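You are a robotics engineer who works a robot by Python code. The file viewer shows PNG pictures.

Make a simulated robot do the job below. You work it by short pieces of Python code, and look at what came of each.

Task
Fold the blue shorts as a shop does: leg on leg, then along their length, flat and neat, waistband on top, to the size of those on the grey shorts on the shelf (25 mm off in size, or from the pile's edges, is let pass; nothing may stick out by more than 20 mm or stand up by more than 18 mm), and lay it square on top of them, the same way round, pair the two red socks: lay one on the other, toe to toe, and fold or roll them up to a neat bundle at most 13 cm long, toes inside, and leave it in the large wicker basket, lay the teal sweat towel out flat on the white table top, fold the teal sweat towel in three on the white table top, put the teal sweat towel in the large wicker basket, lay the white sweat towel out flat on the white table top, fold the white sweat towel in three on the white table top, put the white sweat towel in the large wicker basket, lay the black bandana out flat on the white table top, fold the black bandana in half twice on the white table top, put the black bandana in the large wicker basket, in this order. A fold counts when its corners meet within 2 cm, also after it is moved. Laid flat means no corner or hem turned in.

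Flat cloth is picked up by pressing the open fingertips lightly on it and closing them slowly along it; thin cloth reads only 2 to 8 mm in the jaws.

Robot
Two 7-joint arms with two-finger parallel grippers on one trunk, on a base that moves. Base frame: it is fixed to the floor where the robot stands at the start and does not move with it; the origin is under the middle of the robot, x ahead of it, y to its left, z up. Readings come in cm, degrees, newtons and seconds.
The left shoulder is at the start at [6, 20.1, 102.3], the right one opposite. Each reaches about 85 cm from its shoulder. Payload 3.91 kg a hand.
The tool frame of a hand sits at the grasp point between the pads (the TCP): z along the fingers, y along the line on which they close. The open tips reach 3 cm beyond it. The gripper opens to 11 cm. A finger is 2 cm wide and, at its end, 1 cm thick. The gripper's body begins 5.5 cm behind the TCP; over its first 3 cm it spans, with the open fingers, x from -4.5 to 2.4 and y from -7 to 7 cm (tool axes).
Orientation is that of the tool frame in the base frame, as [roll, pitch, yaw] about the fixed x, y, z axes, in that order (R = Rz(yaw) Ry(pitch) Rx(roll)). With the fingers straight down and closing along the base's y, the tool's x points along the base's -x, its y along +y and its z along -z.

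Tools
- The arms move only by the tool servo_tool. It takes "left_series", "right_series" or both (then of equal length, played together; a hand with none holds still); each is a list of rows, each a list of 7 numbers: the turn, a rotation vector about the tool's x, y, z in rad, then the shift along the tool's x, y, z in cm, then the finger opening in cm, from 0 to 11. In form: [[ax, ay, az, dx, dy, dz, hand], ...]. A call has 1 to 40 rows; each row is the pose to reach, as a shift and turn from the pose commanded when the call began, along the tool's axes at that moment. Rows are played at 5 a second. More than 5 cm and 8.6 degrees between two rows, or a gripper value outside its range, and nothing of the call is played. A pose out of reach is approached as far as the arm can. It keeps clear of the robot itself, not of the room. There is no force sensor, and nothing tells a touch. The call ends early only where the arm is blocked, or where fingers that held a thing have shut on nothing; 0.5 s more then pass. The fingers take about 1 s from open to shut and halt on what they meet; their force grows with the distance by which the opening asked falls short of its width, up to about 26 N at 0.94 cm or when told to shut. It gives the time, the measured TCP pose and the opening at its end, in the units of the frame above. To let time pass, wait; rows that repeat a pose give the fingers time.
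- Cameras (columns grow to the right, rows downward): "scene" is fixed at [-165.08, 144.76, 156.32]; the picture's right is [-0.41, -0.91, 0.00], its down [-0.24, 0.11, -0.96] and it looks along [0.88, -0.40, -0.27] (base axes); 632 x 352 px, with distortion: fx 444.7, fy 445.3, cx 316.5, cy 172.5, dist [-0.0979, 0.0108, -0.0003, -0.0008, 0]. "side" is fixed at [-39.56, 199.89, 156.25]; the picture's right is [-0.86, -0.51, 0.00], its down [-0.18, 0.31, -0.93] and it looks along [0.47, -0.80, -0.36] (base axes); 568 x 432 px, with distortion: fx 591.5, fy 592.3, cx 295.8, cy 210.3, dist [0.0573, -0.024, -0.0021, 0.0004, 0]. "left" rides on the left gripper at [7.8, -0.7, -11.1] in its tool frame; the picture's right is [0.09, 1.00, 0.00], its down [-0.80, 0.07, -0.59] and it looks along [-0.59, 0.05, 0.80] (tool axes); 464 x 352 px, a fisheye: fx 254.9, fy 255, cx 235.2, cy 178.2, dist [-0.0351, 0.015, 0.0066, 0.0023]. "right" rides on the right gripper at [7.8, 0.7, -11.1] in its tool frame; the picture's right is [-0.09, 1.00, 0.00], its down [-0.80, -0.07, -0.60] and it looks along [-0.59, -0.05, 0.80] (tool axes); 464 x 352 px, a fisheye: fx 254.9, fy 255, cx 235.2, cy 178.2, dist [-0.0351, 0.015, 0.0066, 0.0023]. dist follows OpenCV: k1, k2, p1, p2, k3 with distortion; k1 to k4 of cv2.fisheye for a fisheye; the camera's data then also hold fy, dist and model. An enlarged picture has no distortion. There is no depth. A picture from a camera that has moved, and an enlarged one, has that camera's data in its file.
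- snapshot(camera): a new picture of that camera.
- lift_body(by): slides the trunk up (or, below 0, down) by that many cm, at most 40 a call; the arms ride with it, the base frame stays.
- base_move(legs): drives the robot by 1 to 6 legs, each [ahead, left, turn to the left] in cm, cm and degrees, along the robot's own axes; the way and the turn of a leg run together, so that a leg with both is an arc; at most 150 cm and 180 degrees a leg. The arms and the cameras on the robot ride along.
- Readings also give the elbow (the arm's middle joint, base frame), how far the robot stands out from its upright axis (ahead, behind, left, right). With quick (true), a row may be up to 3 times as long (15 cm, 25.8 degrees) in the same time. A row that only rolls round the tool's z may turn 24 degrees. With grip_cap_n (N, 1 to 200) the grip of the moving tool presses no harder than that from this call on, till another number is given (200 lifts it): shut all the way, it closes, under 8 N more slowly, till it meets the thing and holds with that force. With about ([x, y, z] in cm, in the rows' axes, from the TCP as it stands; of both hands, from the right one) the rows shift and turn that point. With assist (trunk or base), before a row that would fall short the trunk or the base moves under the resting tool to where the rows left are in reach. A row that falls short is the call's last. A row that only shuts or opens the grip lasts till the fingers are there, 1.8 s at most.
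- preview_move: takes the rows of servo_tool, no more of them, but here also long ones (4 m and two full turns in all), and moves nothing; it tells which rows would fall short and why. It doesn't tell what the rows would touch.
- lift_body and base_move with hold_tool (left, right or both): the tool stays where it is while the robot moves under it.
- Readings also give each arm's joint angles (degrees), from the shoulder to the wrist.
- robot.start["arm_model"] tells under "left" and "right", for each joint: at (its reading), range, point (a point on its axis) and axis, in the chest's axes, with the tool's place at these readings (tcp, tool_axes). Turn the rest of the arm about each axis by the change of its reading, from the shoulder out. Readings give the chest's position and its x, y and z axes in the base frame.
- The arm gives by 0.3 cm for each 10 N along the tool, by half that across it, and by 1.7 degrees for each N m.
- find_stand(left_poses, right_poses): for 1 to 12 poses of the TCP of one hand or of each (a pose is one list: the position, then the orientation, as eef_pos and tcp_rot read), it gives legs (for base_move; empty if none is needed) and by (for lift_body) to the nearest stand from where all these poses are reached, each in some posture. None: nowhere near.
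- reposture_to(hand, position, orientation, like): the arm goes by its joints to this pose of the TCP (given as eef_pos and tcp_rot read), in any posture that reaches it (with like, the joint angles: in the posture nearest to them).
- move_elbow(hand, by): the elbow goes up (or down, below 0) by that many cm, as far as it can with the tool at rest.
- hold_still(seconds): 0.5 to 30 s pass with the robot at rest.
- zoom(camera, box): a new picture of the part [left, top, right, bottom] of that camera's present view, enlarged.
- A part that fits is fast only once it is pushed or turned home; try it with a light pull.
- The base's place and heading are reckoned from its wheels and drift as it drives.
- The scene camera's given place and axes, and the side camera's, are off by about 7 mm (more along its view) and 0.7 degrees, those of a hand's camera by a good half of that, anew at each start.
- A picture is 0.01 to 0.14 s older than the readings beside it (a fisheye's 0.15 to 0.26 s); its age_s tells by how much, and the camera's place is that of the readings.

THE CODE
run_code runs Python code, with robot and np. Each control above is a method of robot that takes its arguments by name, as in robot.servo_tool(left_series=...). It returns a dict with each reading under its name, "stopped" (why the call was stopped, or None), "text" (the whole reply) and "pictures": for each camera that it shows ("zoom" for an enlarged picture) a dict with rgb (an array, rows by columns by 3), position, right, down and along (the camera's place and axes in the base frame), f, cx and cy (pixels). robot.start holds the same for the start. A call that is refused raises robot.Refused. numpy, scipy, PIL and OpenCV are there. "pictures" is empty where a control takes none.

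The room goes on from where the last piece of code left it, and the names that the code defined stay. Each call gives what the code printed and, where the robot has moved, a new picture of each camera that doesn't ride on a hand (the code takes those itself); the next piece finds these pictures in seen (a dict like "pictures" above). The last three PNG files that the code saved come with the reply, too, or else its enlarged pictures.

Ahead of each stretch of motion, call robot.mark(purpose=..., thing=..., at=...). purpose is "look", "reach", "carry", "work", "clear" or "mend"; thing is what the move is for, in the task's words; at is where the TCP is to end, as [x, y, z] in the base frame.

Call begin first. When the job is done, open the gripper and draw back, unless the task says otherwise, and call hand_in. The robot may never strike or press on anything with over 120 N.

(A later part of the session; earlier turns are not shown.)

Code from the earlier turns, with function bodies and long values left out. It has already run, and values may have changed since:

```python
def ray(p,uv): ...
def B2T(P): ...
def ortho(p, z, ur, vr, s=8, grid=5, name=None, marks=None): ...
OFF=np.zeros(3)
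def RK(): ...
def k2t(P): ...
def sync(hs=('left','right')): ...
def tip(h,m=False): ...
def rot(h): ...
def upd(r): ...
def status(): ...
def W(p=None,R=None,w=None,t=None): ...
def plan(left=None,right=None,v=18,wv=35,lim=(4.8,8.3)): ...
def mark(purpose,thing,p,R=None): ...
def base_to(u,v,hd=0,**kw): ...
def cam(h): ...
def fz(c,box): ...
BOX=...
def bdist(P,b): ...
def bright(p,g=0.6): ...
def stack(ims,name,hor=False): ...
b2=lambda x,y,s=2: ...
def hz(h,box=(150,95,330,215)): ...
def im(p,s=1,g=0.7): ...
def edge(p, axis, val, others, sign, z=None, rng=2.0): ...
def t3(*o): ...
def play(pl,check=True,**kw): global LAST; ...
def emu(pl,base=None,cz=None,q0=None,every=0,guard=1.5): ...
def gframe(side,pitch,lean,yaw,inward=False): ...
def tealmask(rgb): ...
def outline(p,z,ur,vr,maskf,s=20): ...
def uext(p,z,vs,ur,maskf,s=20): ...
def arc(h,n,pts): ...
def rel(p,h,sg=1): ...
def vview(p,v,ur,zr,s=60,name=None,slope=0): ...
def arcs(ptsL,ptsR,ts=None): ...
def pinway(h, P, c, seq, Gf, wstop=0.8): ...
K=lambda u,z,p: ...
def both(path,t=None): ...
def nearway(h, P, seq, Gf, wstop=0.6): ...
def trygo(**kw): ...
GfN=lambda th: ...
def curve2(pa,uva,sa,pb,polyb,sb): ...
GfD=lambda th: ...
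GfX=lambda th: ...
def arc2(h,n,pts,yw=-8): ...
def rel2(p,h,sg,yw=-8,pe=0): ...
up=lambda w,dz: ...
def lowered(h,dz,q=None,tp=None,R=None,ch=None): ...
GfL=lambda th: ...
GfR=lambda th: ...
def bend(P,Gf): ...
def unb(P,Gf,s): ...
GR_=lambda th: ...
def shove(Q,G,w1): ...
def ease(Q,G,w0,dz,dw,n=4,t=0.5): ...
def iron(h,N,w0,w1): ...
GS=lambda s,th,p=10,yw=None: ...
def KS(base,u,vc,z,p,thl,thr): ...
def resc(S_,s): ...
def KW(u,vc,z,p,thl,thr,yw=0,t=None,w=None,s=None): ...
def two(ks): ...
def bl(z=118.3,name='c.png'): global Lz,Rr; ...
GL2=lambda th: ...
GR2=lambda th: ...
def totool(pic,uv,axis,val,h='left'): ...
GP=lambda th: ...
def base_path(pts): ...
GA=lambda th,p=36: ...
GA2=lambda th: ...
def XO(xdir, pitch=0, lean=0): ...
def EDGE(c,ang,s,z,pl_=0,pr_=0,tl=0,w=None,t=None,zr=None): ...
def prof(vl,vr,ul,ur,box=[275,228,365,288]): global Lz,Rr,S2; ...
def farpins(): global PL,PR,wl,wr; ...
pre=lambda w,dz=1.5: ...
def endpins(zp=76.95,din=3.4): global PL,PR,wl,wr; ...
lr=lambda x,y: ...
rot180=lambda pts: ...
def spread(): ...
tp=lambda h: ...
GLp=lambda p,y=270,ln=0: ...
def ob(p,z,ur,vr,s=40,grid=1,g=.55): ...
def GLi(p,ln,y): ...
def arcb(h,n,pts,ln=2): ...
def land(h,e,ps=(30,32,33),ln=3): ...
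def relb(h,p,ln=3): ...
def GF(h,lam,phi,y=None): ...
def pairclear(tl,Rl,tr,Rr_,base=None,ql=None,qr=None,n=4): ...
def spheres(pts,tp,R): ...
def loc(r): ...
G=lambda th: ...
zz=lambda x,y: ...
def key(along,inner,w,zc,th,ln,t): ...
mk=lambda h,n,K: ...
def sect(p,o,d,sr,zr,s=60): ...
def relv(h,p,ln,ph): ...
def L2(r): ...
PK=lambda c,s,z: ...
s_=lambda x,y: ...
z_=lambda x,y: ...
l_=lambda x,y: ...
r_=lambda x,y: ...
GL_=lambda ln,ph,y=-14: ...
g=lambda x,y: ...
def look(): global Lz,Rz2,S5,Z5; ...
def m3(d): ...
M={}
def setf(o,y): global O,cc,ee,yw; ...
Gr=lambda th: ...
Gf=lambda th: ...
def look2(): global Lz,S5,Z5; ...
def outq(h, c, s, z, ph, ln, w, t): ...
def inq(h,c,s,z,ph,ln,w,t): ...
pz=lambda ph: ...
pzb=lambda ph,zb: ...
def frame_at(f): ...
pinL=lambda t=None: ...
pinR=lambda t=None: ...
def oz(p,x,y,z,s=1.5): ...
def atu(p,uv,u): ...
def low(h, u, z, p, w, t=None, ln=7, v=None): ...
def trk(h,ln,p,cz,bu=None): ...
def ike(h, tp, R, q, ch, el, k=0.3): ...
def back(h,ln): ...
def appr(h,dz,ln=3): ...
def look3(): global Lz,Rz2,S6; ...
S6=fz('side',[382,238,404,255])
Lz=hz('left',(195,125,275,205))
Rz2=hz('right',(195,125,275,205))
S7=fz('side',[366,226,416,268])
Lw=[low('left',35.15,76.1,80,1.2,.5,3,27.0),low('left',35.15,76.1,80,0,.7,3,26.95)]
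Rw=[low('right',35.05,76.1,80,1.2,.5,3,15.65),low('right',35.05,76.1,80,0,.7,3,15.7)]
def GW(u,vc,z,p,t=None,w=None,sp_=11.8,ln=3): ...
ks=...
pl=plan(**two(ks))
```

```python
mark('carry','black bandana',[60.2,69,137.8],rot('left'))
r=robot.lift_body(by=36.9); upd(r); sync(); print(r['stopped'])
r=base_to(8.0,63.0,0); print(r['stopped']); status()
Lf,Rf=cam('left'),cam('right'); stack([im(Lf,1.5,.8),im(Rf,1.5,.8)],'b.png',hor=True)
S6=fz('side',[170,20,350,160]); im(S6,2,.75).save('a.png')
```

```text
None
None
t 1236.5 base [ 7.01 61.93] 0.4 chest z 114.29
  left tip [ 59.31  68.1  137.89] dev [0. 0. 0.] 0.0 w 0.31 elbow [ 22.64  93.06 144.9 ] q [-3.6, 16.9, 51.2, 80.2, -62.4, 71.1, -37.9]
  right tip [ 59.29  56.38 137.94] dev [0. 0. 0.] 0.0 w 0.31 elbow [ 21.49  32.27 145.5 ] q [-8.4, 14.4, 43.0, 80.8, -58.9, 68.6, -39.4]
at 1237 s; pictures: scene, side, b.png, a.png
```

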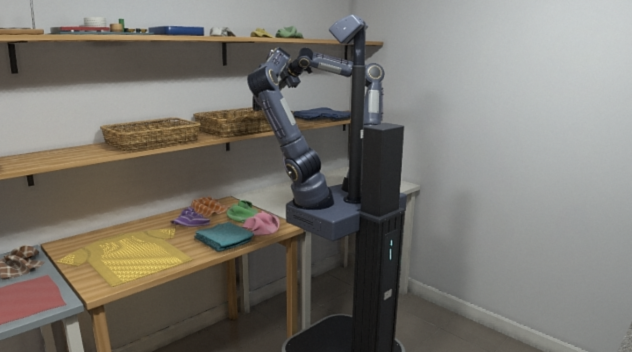

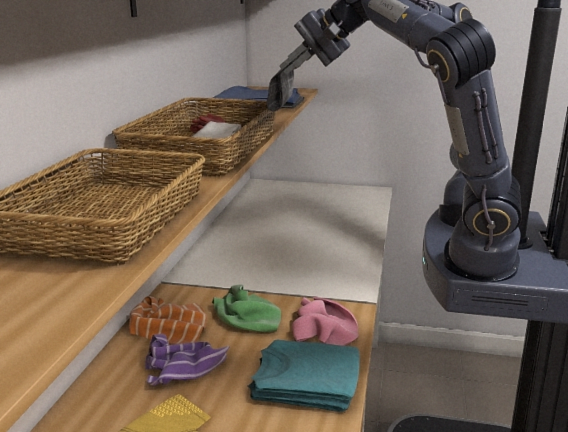

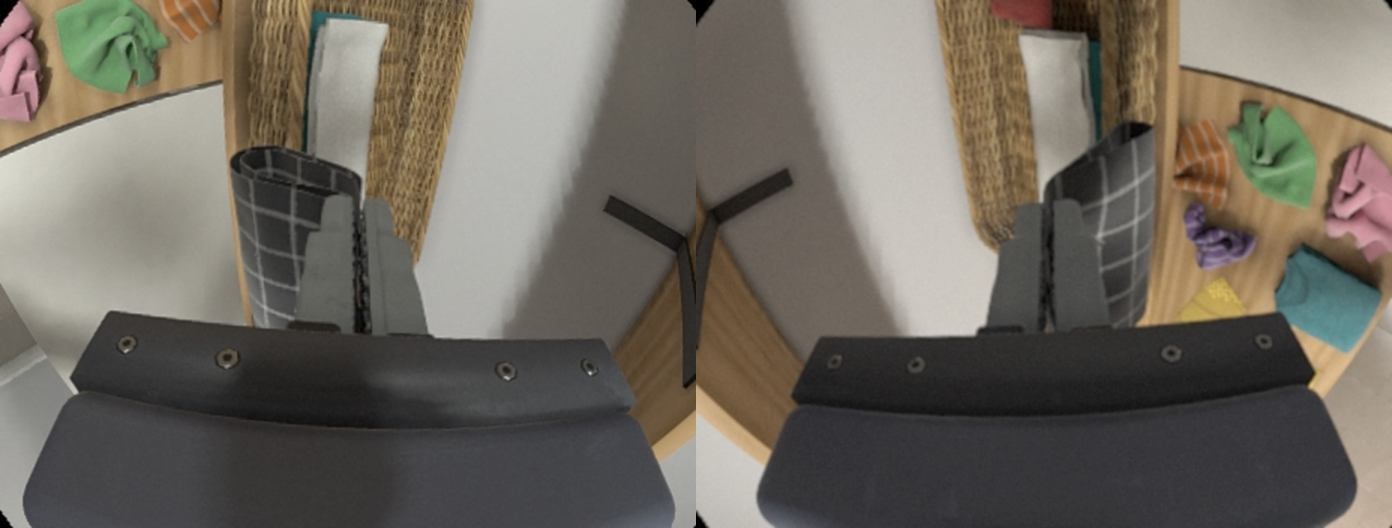

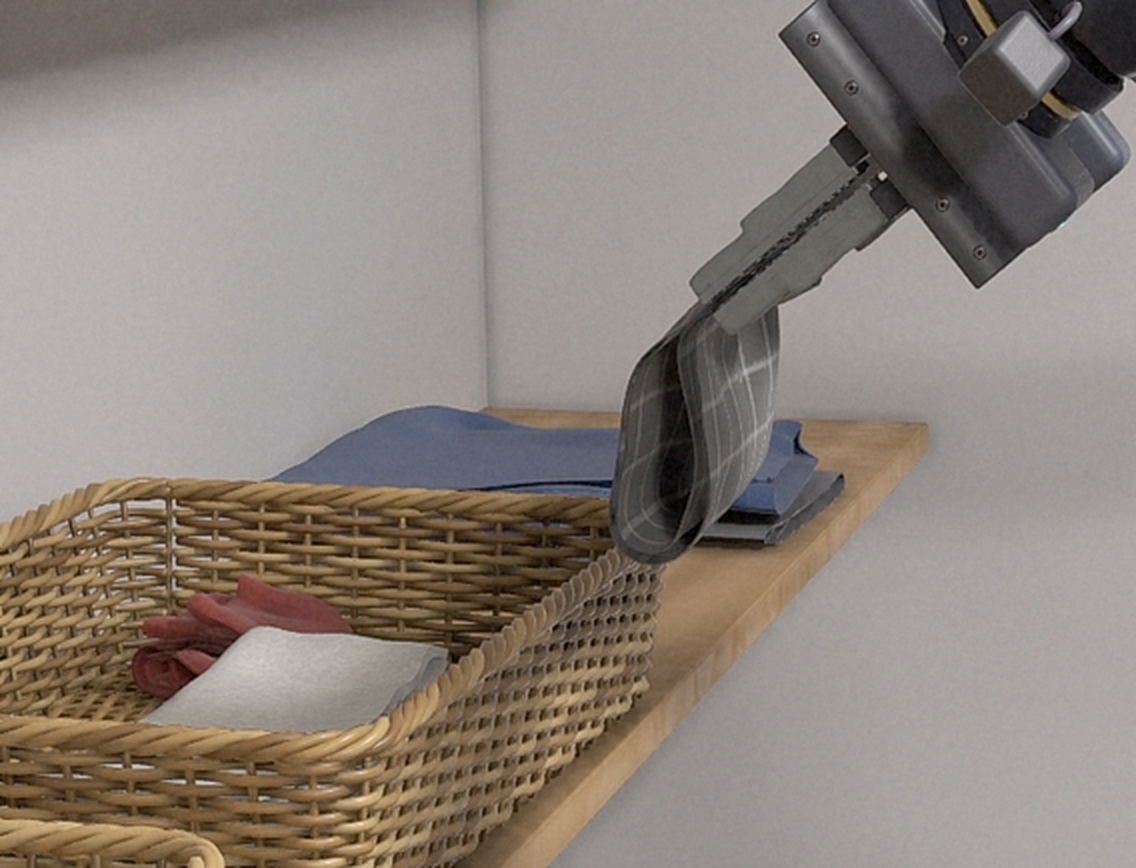

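```python
print(edge(Lf,1,60.6,[42,48,54,60,66,72],-1,rng=2.0).round(2),edge(Rf,1,60.6,[42,48,54,60,66,72],-1,rng=2.0).round(2))
# fingertip of the left hand as the side camera sees it
P=tip('left',True)+[0,1.0,0]; d=ray(S6,np.array([b2(708,308)]))[0]; P0=B2T(S6['position']); d=B2T(S6['position']+d)-P0; X=P0+d*(P[1]-P0[1])/d[1]; print('tip',P,'side cam',X)
Lz=hz('left',(150,0,330,135)); Rz2=hz('right',(140,0,320,135))
stack([im(Lz,1.5,.8),im(Rz2,1.5,.8)],'a.png',hor=True)
stack([ortho(Lz,120,(66,96),(58,84),s=24,grid=2),ortho(Rz2,120,(66,96),(42,68),s=24,grid=2)],'b.png',hor=True)
```

```text
[[48.   59.75 13.43]
 [54.   59.75 12.69]
 [60.   59.7  12.64]
 [66.   59.7  10.7 ]
 [72.   59.75 11.14]] [[54.   60.15  9.26]
 [60.   60.15  9.93]
 [66.   60.15  8.87]
 [72.   60.1   7.96]]
tip [ 59.31  69.1  137.89] side cam [ 59.8   69.1  137.63]
at 1237 s; pictures: a.png, b.png
```

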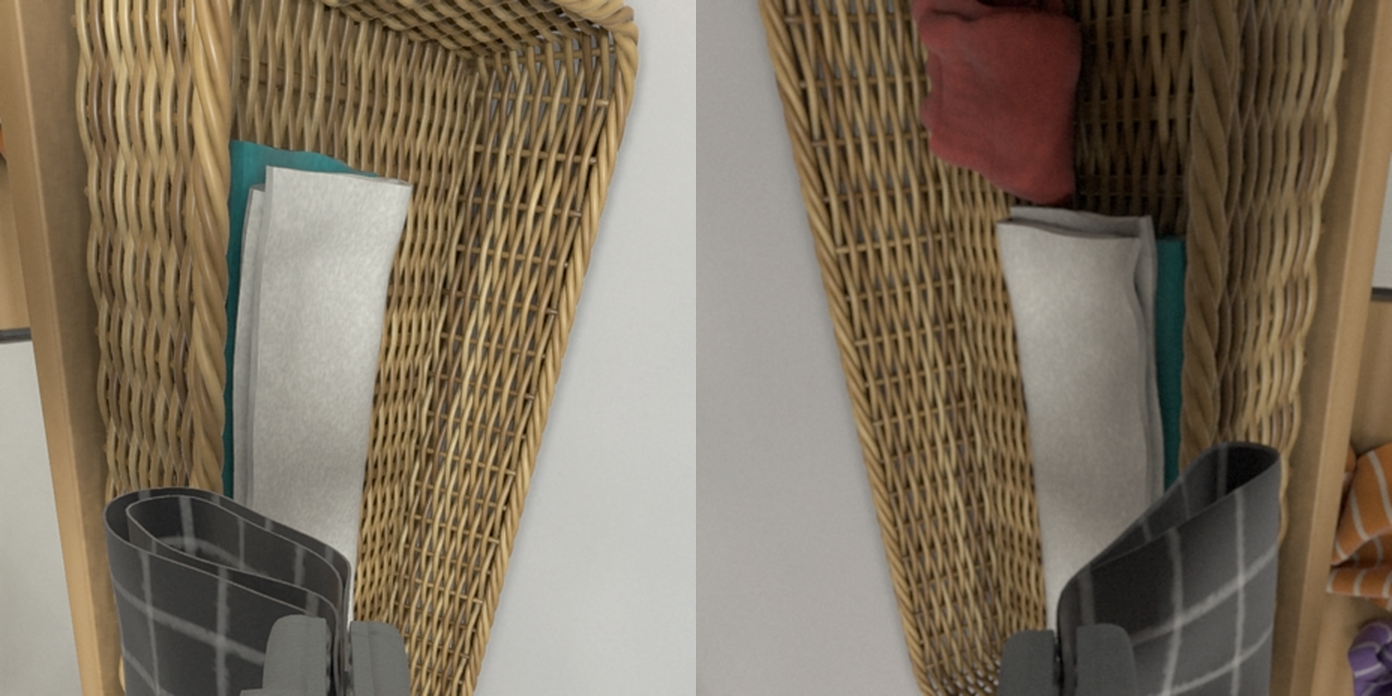

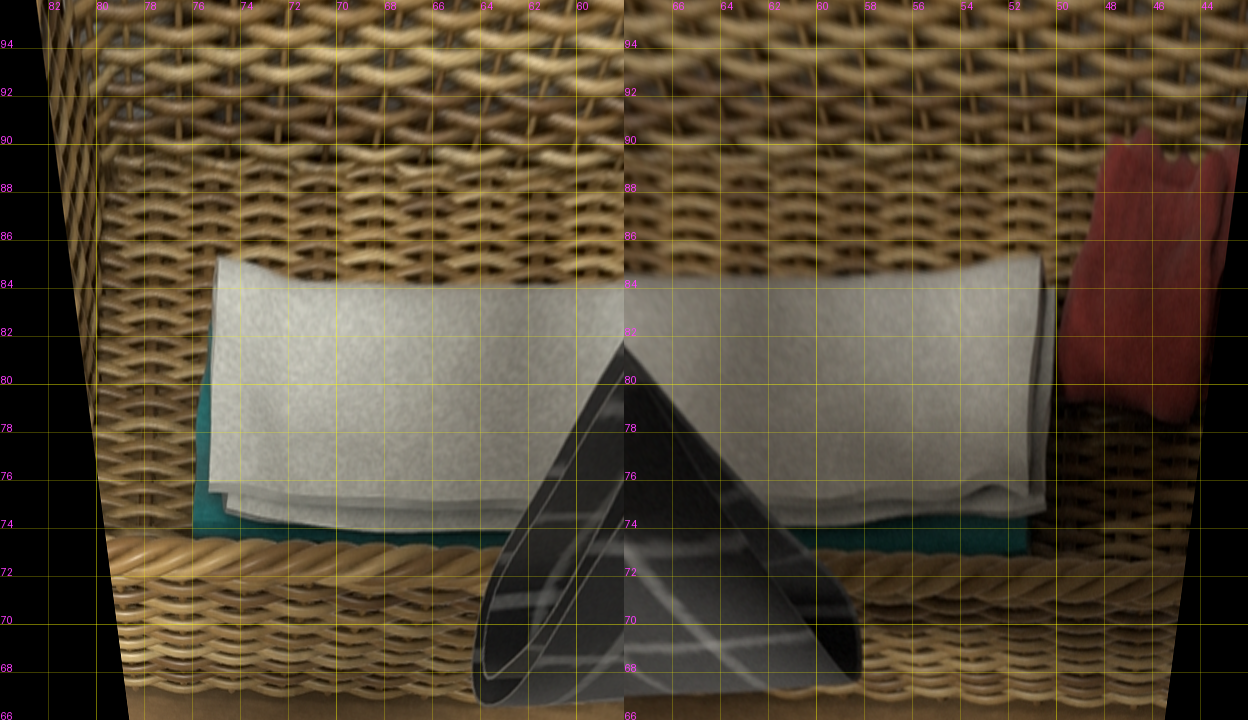

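```python
OFF[0]+=0.5; OFF[1]+=0.7; sync(); print(tip('left'),tip('right'))
vc=63.6
ks=[GW(67,vc-.3,137.6,53,.7),GW(75,vc,135.8,56,.7),GW(82,vc,132.6,57,.8),GW(84.5,vc,130.0,57,.8)]
pl=plan(**two(ks)); emu(pl,guard=1.5)
mark('carry','black bandana',ks[-1][0]['p'],ks[-1][0]['R'])
try: play(pl)
except RuntimeError as e: print(e)
status()
def look4():
    global S6,Lz,Rz2
    S6=fz('side',[175,70,285,154]); im(S6,2,.6).save('a.png')
    Lz=hz('left',(110,40,350,220)); Rz2=hz('right',(120,40,360,220)); stack([im(Lz,1.5,.6),im(Rz2,1.5,.6)],'b.png',hor=True)
look4()
```

```text
[ 59.81  68.8  137.89] [ 59.79  57.08 137.94]
left rows 17 q [ -7.  51.  42.  45. -79.  54. -52.] elbow [ 39.  87. 136.] wrist [ 65.  71. 143.] err 0.03 {'bfront': 4.4}
right rows 17 q [-10.  50.  36.  45. -74.  53. -51.] elbow [ 39.  40. 136.] wrist [ 65.  56. 143.] err 0.03 {'bfront': 4.4}
arm-arm 2.8
t 1241.3 base [ 7.51 62.63] 0.4 chest z 114.27
  left tip [ 84.49  69.55 130.05] dev [-0.01  0.05  0.05] 0.27 w 0.31 elbow [ 39.15  87.45 135.9 ] q [-7.9, 50.1, 41.0, 45.8, -77.6, 54.5, -51.5]
  right tip [ 84.63  57.76 129.94] dev [ 0.13  0.06 -0.06] 0.11 w 0.31 elbow [ 38.94  39.91 136.5 ] q [-10.4, 49.4, 34.9, 45.6, -73.6, 52.6, -51.0]
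at 1242 s; pictures: scene, side, a.png, b.png
```

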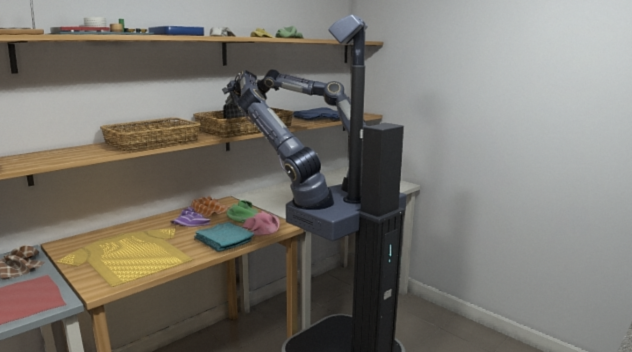

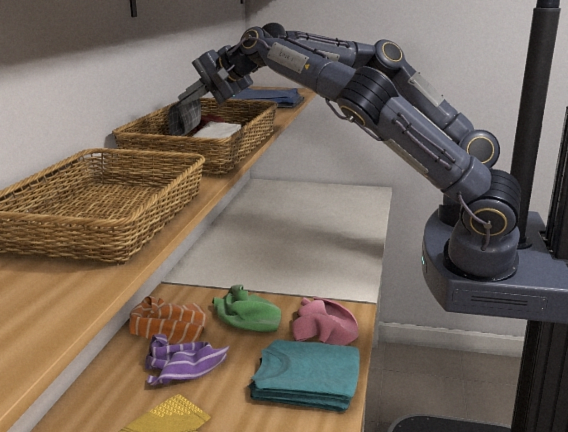

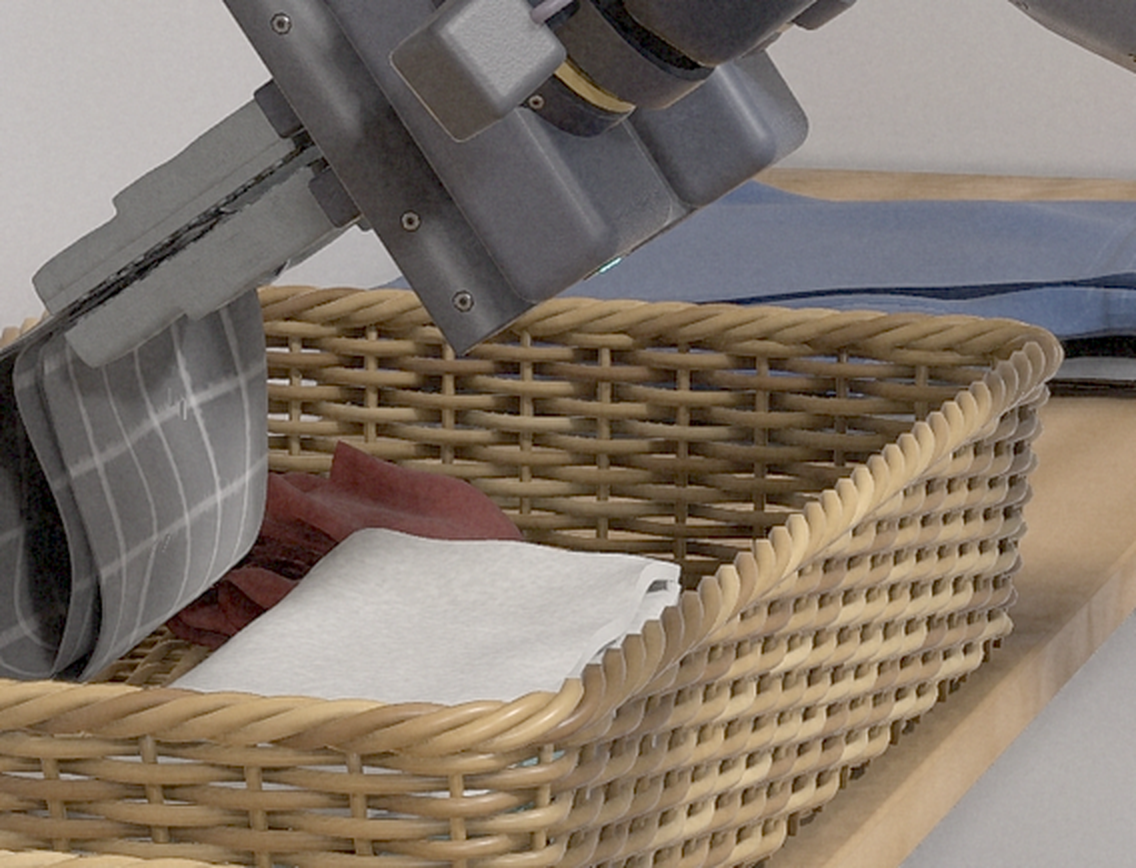

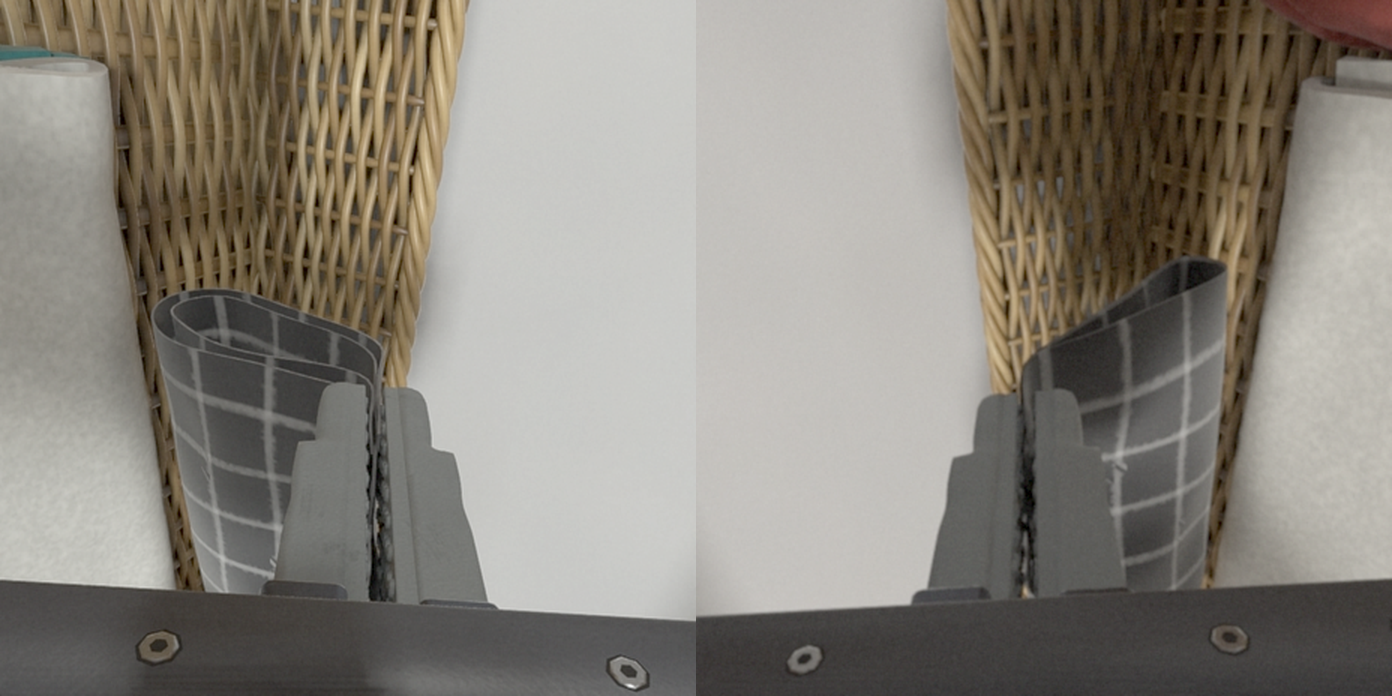

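```python
ks=[GW(84.5,vc,127.7,55,.8),GW(83.0,vc,126.9,51,.7),GW(81.3,vc,125.9,46,.7),GW(80.0,vc,124.7,42,.8)]
pl=plan(**two(ks)); emu(pl,guard=None)
def railclr(pl):
    out=99
    for h,(pk,Rk,ww) in pl.items():
        for i in range(len(pk)):
            R=RK()@Rk[i]; tp=k2t(pk[i]+3*Rk[i][:,2])
            for back,half in ((8.5,6),(10.3,6),(14,5.2),(7.3,ww[i]/2+2.3),(2.7,ww[i]/2+1.7)):
                for sg in(-1,1):
                    X=tp-back*R[:,2]+sg*half*R[:,1]; out=min(out,bdist(X[None],BOX['bfront'])[0])
    return round(float(out),2)
print('rim clearance',railclr(pl)); assert railclr(pl)>0.8
mark('carry','black bandana',ks[-1][0]['p'],ks[-1][0]['R'])
try: play(pl)
except RuntimeError as e: print(e)
status(); look4()
```

```text
left rows 17 q [ -6.  50.  43.  49. -70.  66. -54.] elbow [ 39.  88. 136.] wrist [ 64.  71. 142.] err 0.01 {'bfront': 1.2, 'bleft': 7.9}
right rows 17 q [ -9.  49.  37.  49. -66.  64. -53.] elbow [ 39.  39. 136.] wrist [ 64.  56. 142.] err 0.01 {'bfront': 1.2}
arm-arm 2.9
rim clearance 1.41
t 1245.6 base [ 7.51 62.63] 0.4 chest z 114.27
  left tip [ 80.07  69.48 124.68] dev [ 0.07 -0.02 -0.02] 0.22 w 0.31 elbow [ 39.12  88.44 135.7 ] q [-5.7, 49.8, 44.0, 49.5, -70.6, 65.9, -53.2]
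  right tip [ 80.09  57.78 124.67] dev [ 0.09  0.08 -0.03] 0.23 w 0.31 elbow [ 38.76  39.23 136.7 ] q [-9.1, 48.6, 36.4, 48.9, -65.1, 64.2, -53.5]
at 1246 s; pictures: scene, side, a.png, b.png
```

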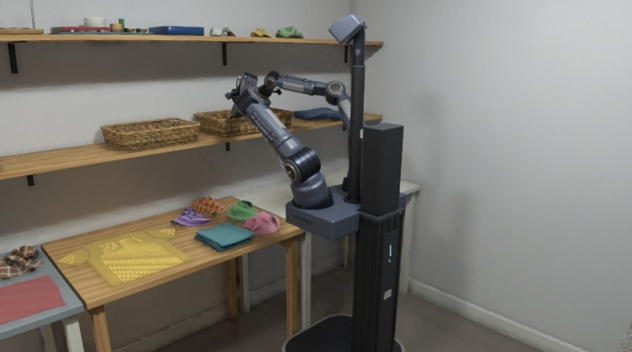

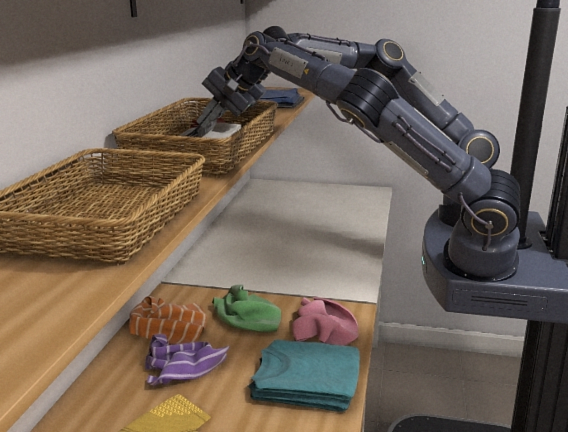

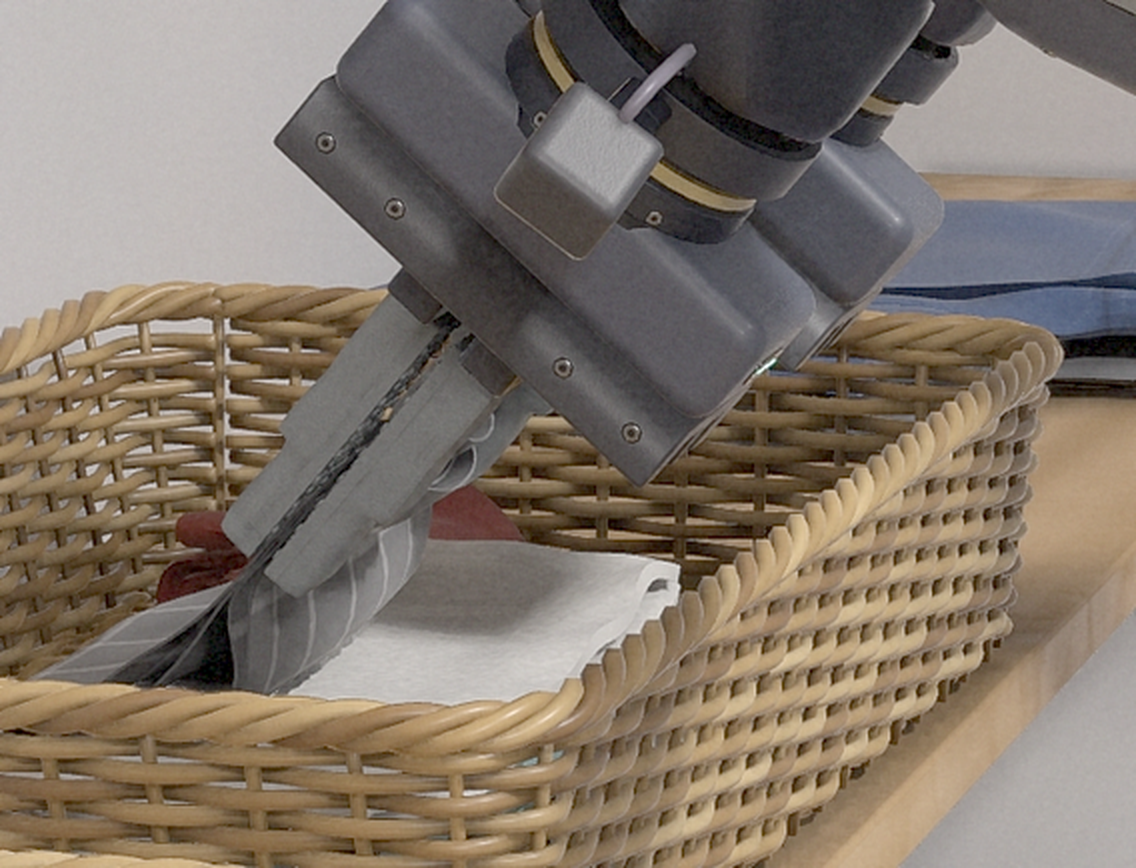

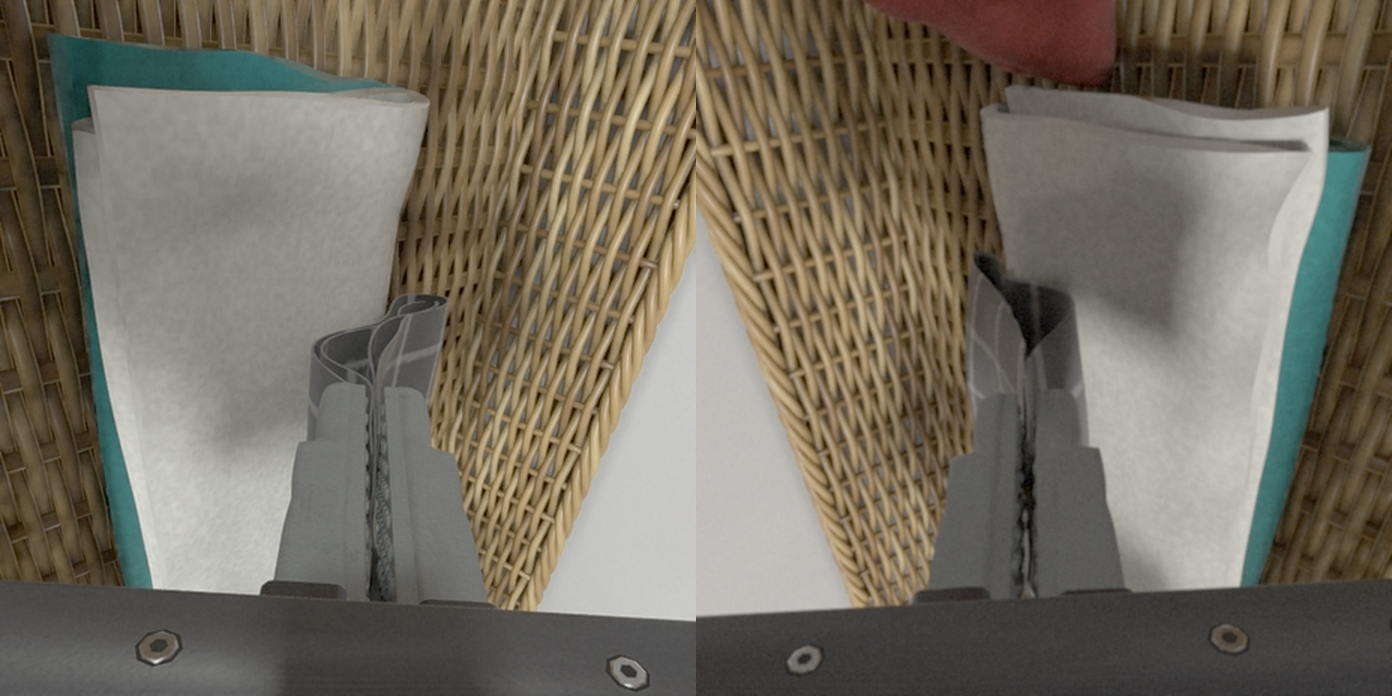

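```python
def prof(p,v,ur,zr,s=50):
    us=np.arange(ur[0],ur[1],1/s); zs=np.arange(zr[1],zr[0],-1/s); U,Z=np.meshgrid(us,zs)
    return U,Z
Lz=hz('left',(195,95,285,165)); Rz2=hz('right',(185,85,275,155)); stack([im(Lz,1.5,.55),im(Rz2,1.5,.55)],'b.png',hor=True)
```

```text
at 1246 s; pictures: b.png
```

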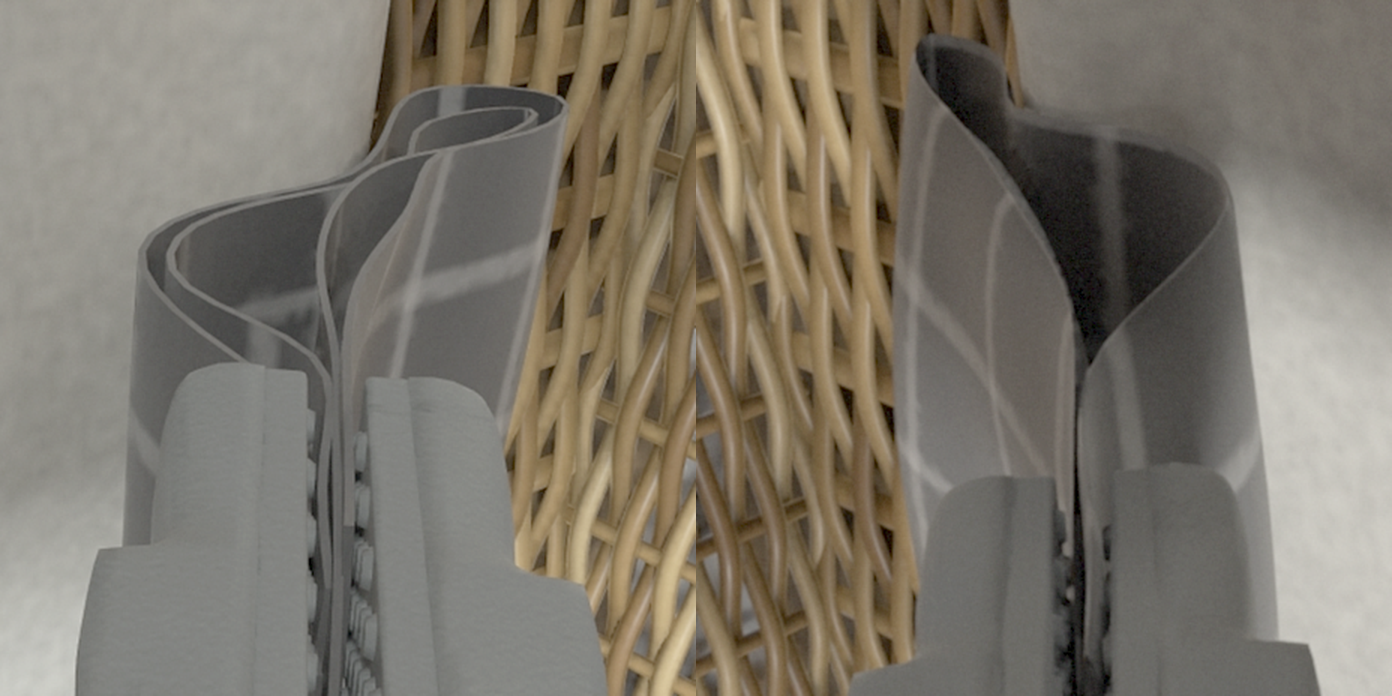

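```python
stack([vview(bright(Lz,.55),69.6,(77,91),(116.5,126),s=80),vview(bright(Rz2,.55),56.6,(77,91),(116.5,126),s=80)],'a.png')
```

```text
at 1246 s; pictures: a.png
```

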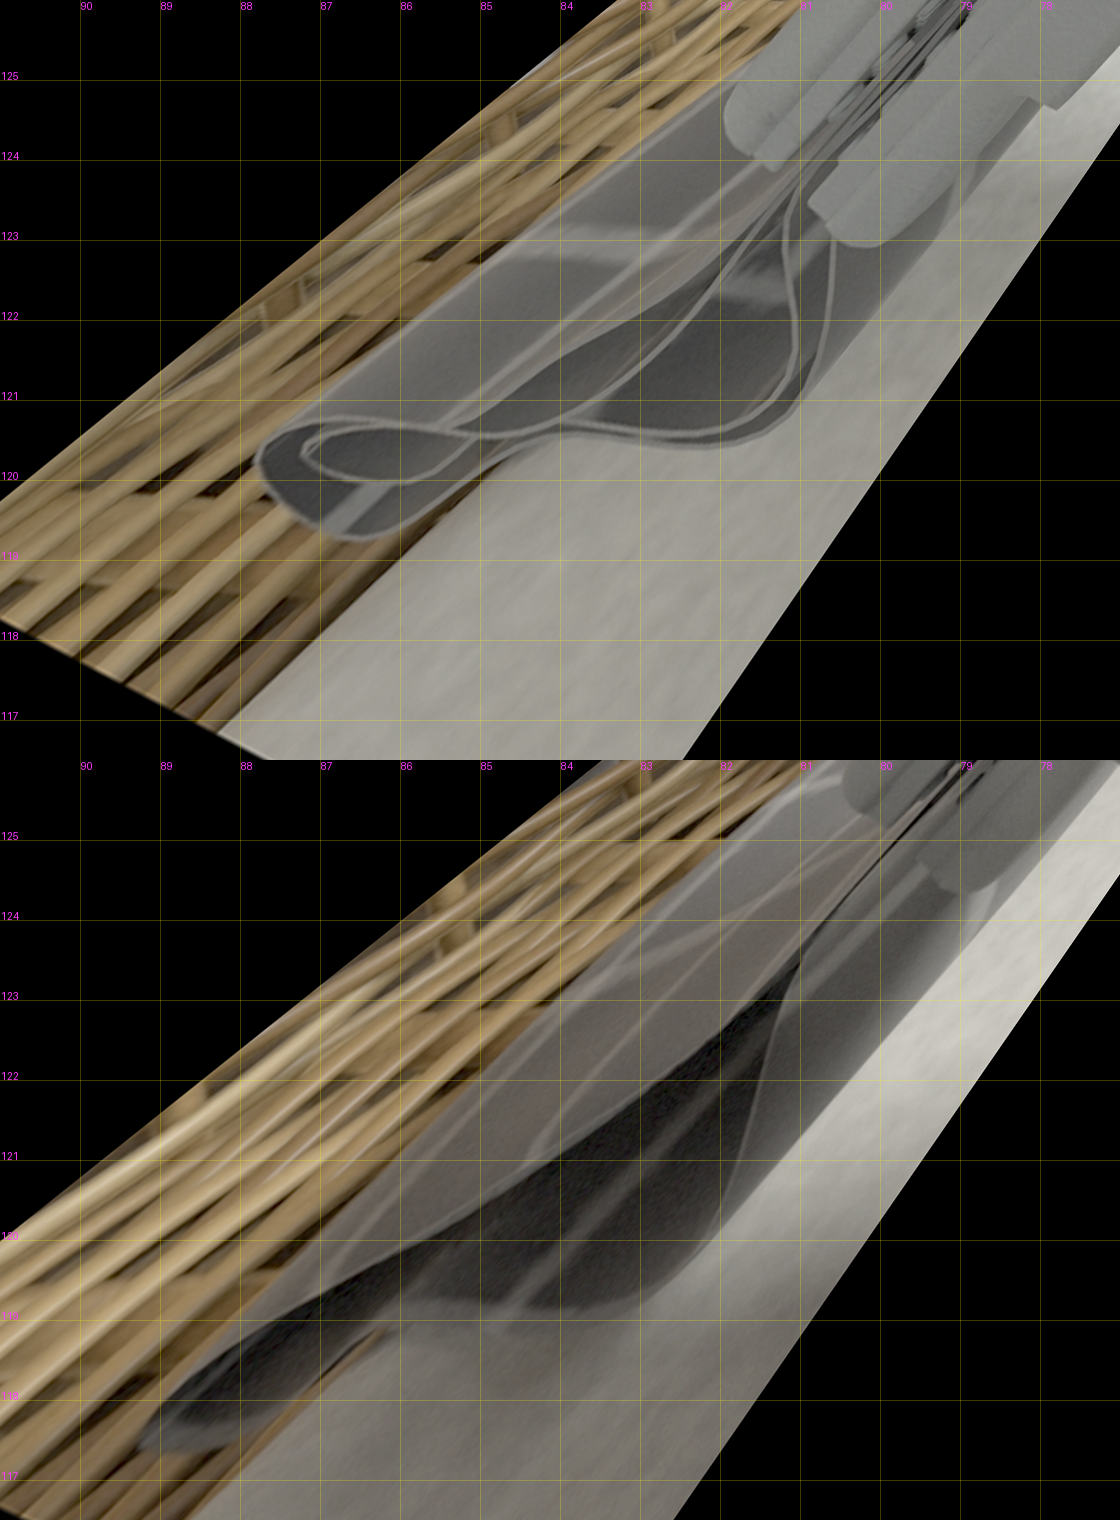

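```python
ks=[GW(78.9,vc,124.3,38,.6),GW(77.9,vc,123.6,34,.7)]
pl=plan(**two(ks)); emu(pl,guard=None); print('rim clearance',railclr(pl)); assert railclr(pl)>0.8
mark('carry','black bandana',ks[-1][0]['p'],ks[-1][0]['R'])
try: play(pl)
except RuntimeError as e: print(e)
status()
Lz=hz('left',(195,75,310,165)); Rz2=hz('right',(160,65,275,155)); stack([im(Lz,1.5,.55),im(Rz2,1.5,.55)],'b.png',hor=True)
stack([vview(bright(Lz,.55),69.8,(75,90),(116.5,125),s=76),vview(bright(Rz2,.55),57.1,(75,90),(116.5,125),s=76)],'a.png')
im(fz('side',[175,70,285,154]),2,.6).save('c.png')
```

```text
left rows 9 q [ -7.  51.  45.  46. -66.  74. -57.] elbow [ 40.  88. 135.] wrist [ 65.  71. 143.] err 0.01 {'bfront': 1.2, 'bleft': 7.9}
right rows 9 q [-10.  50.  38.  45. -61.  73. -57.] elbow [ 39.  40. 136.] wrist [ 65.  56. 143.] err 0.01 {'bfront': 1.2}
arm-arm 2.9
rim clearance 1.41
t 1247.7 base [ 7.51 62.63] 0.4 chest z 114.27
  left tip [ 77.94  69.57 123.62] dev [0.04 0.07 0.02] 0.13 w 0.31 elbow [ 39.39  87.79 135.4 ] q [-6.7, 50.8, 44.8, 45.7, -65.8, 74.4, -56.7]
  right tip [ 78.    57.84 123.56] dev [ 0.1   0.14 -0.04] 0.27 w 0.31 elbow [ 39.04  39.65 136.3 ] q [-9.7, 49.7, 37.5, 45.5, -60.6, 72.2, -56.6]
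at 1248 s; pictures: scene, side, b.png, a.png, c.png
```

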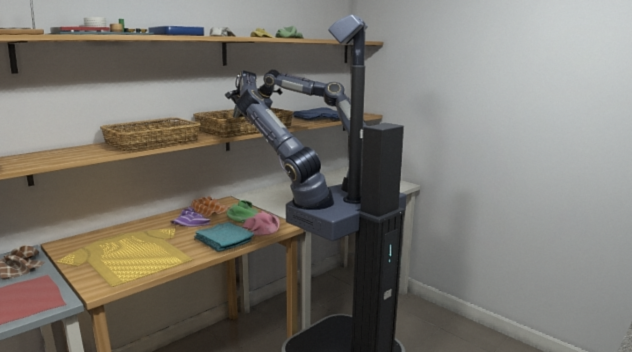

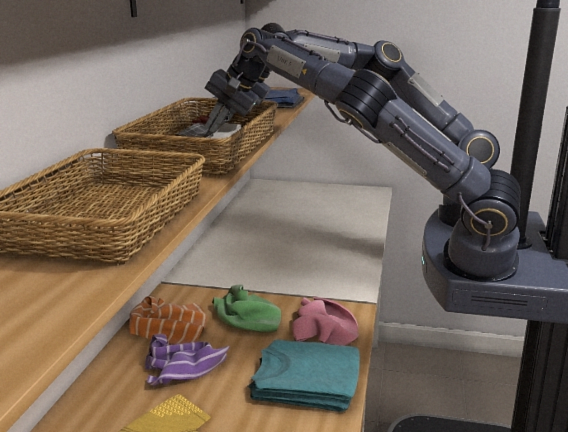

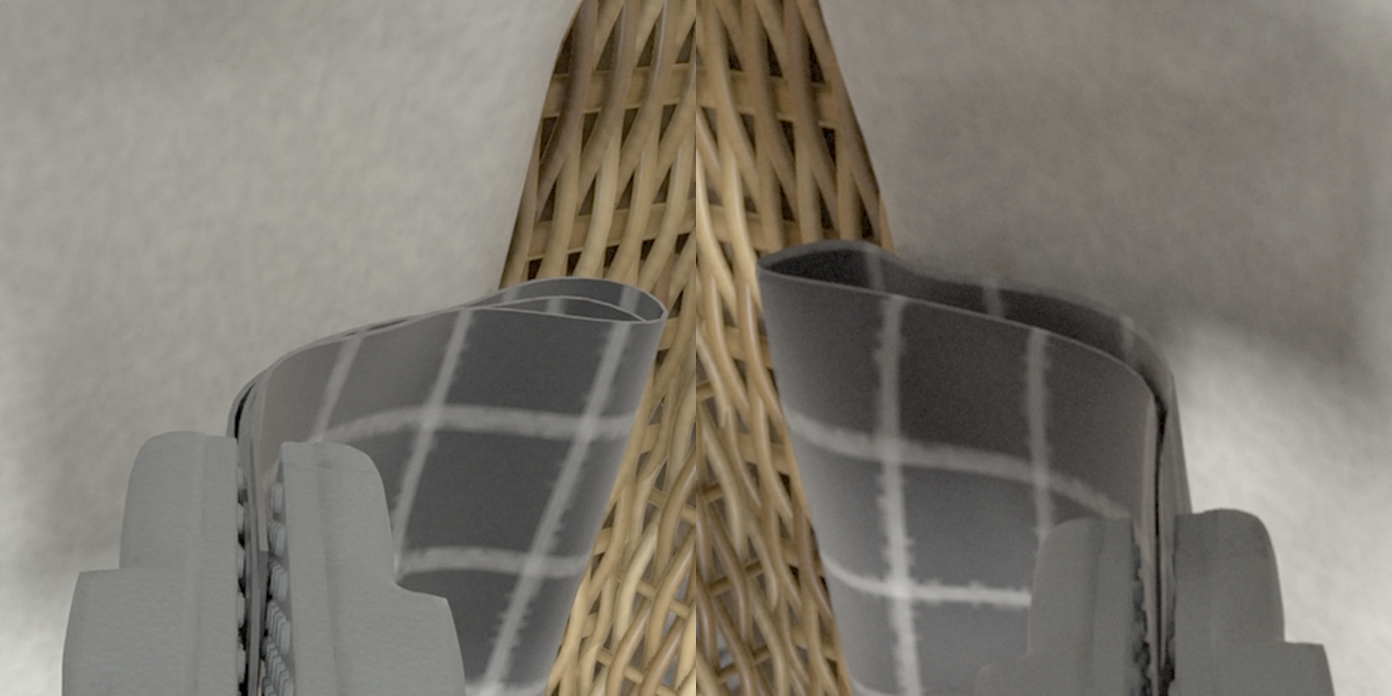

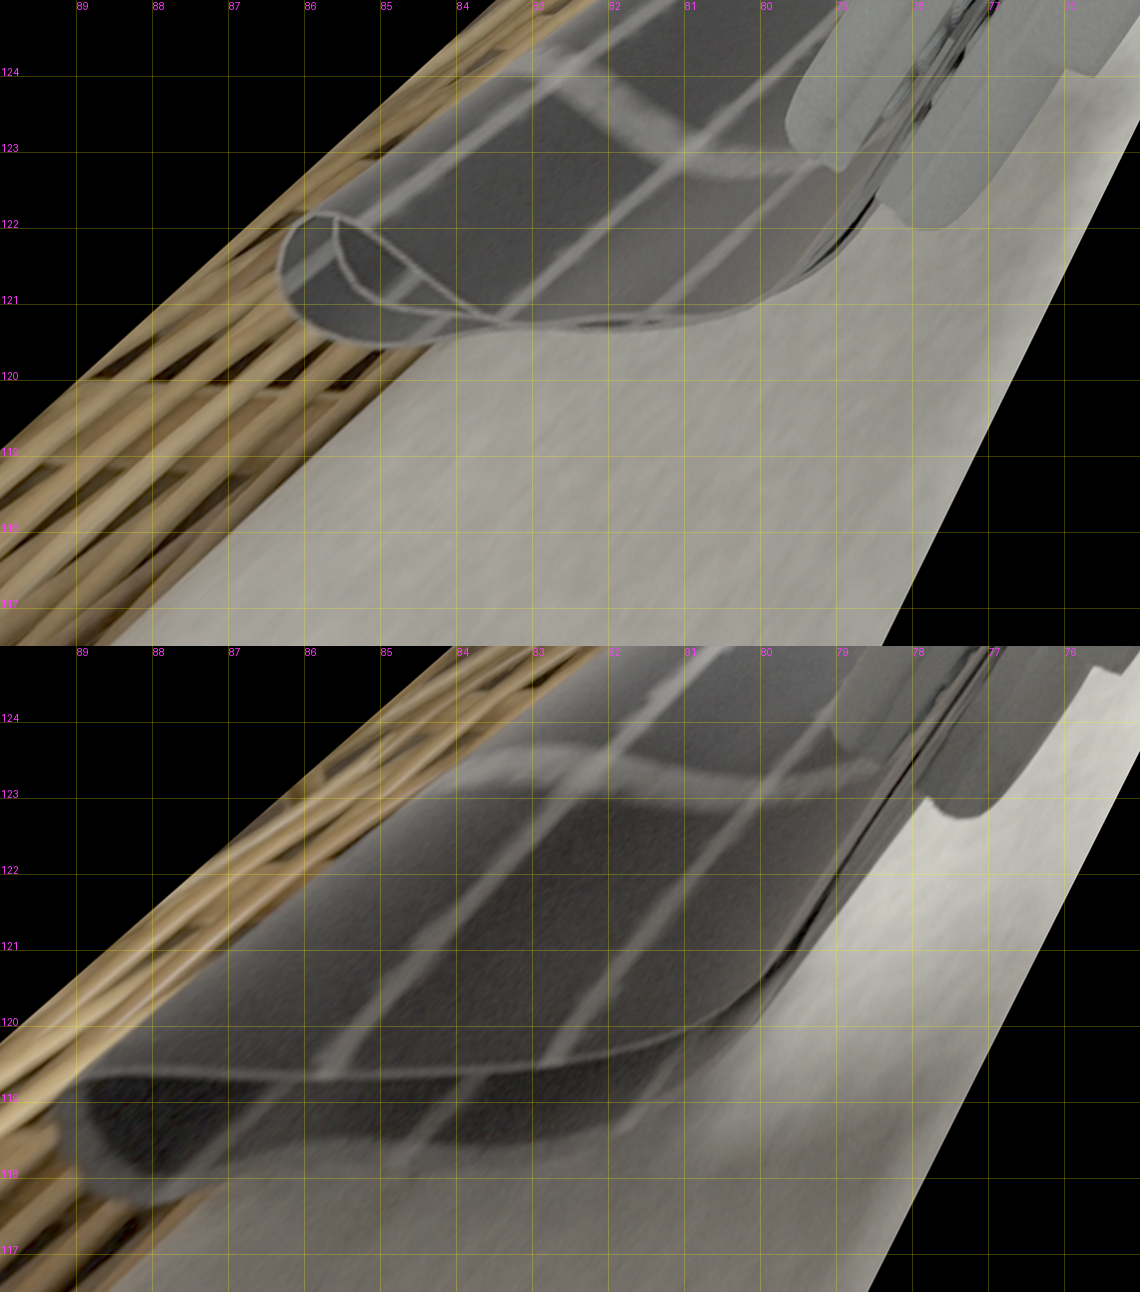

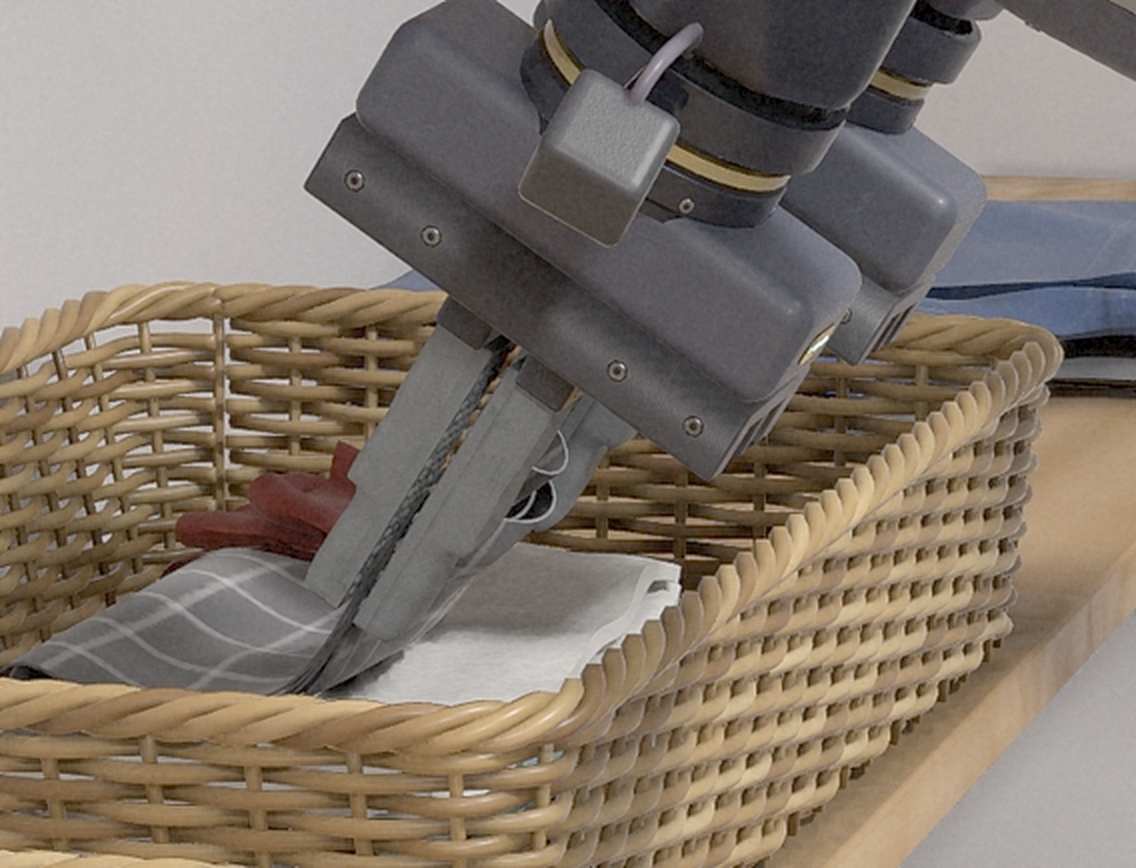

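```python
status()
look4()
```

```text
t 1247.7 base [ 7.51 62.63] 0.4 chest z 114.27
  left tip [ 77.94  69.57 123.62] dev [0.04 0.07 0.02] 0.13 w 0.31 elbow [ 39.39  87.79 135.4 ] q [-6.7, 50.8, 44.8, 45.7, -65.8, 74.4, -56.7]
  right tip [ 78.    57.84 123.56] dev [ 0.1   0.14 -0.04] 0.27 w 0.31 elbow [ 39.04  39.65 136.3 ] q [-9.7, 49.7, 37.5, 45.5, -60.6, 72.2, -56.6]
at 1248 s; pictures: a.png, b.png
```

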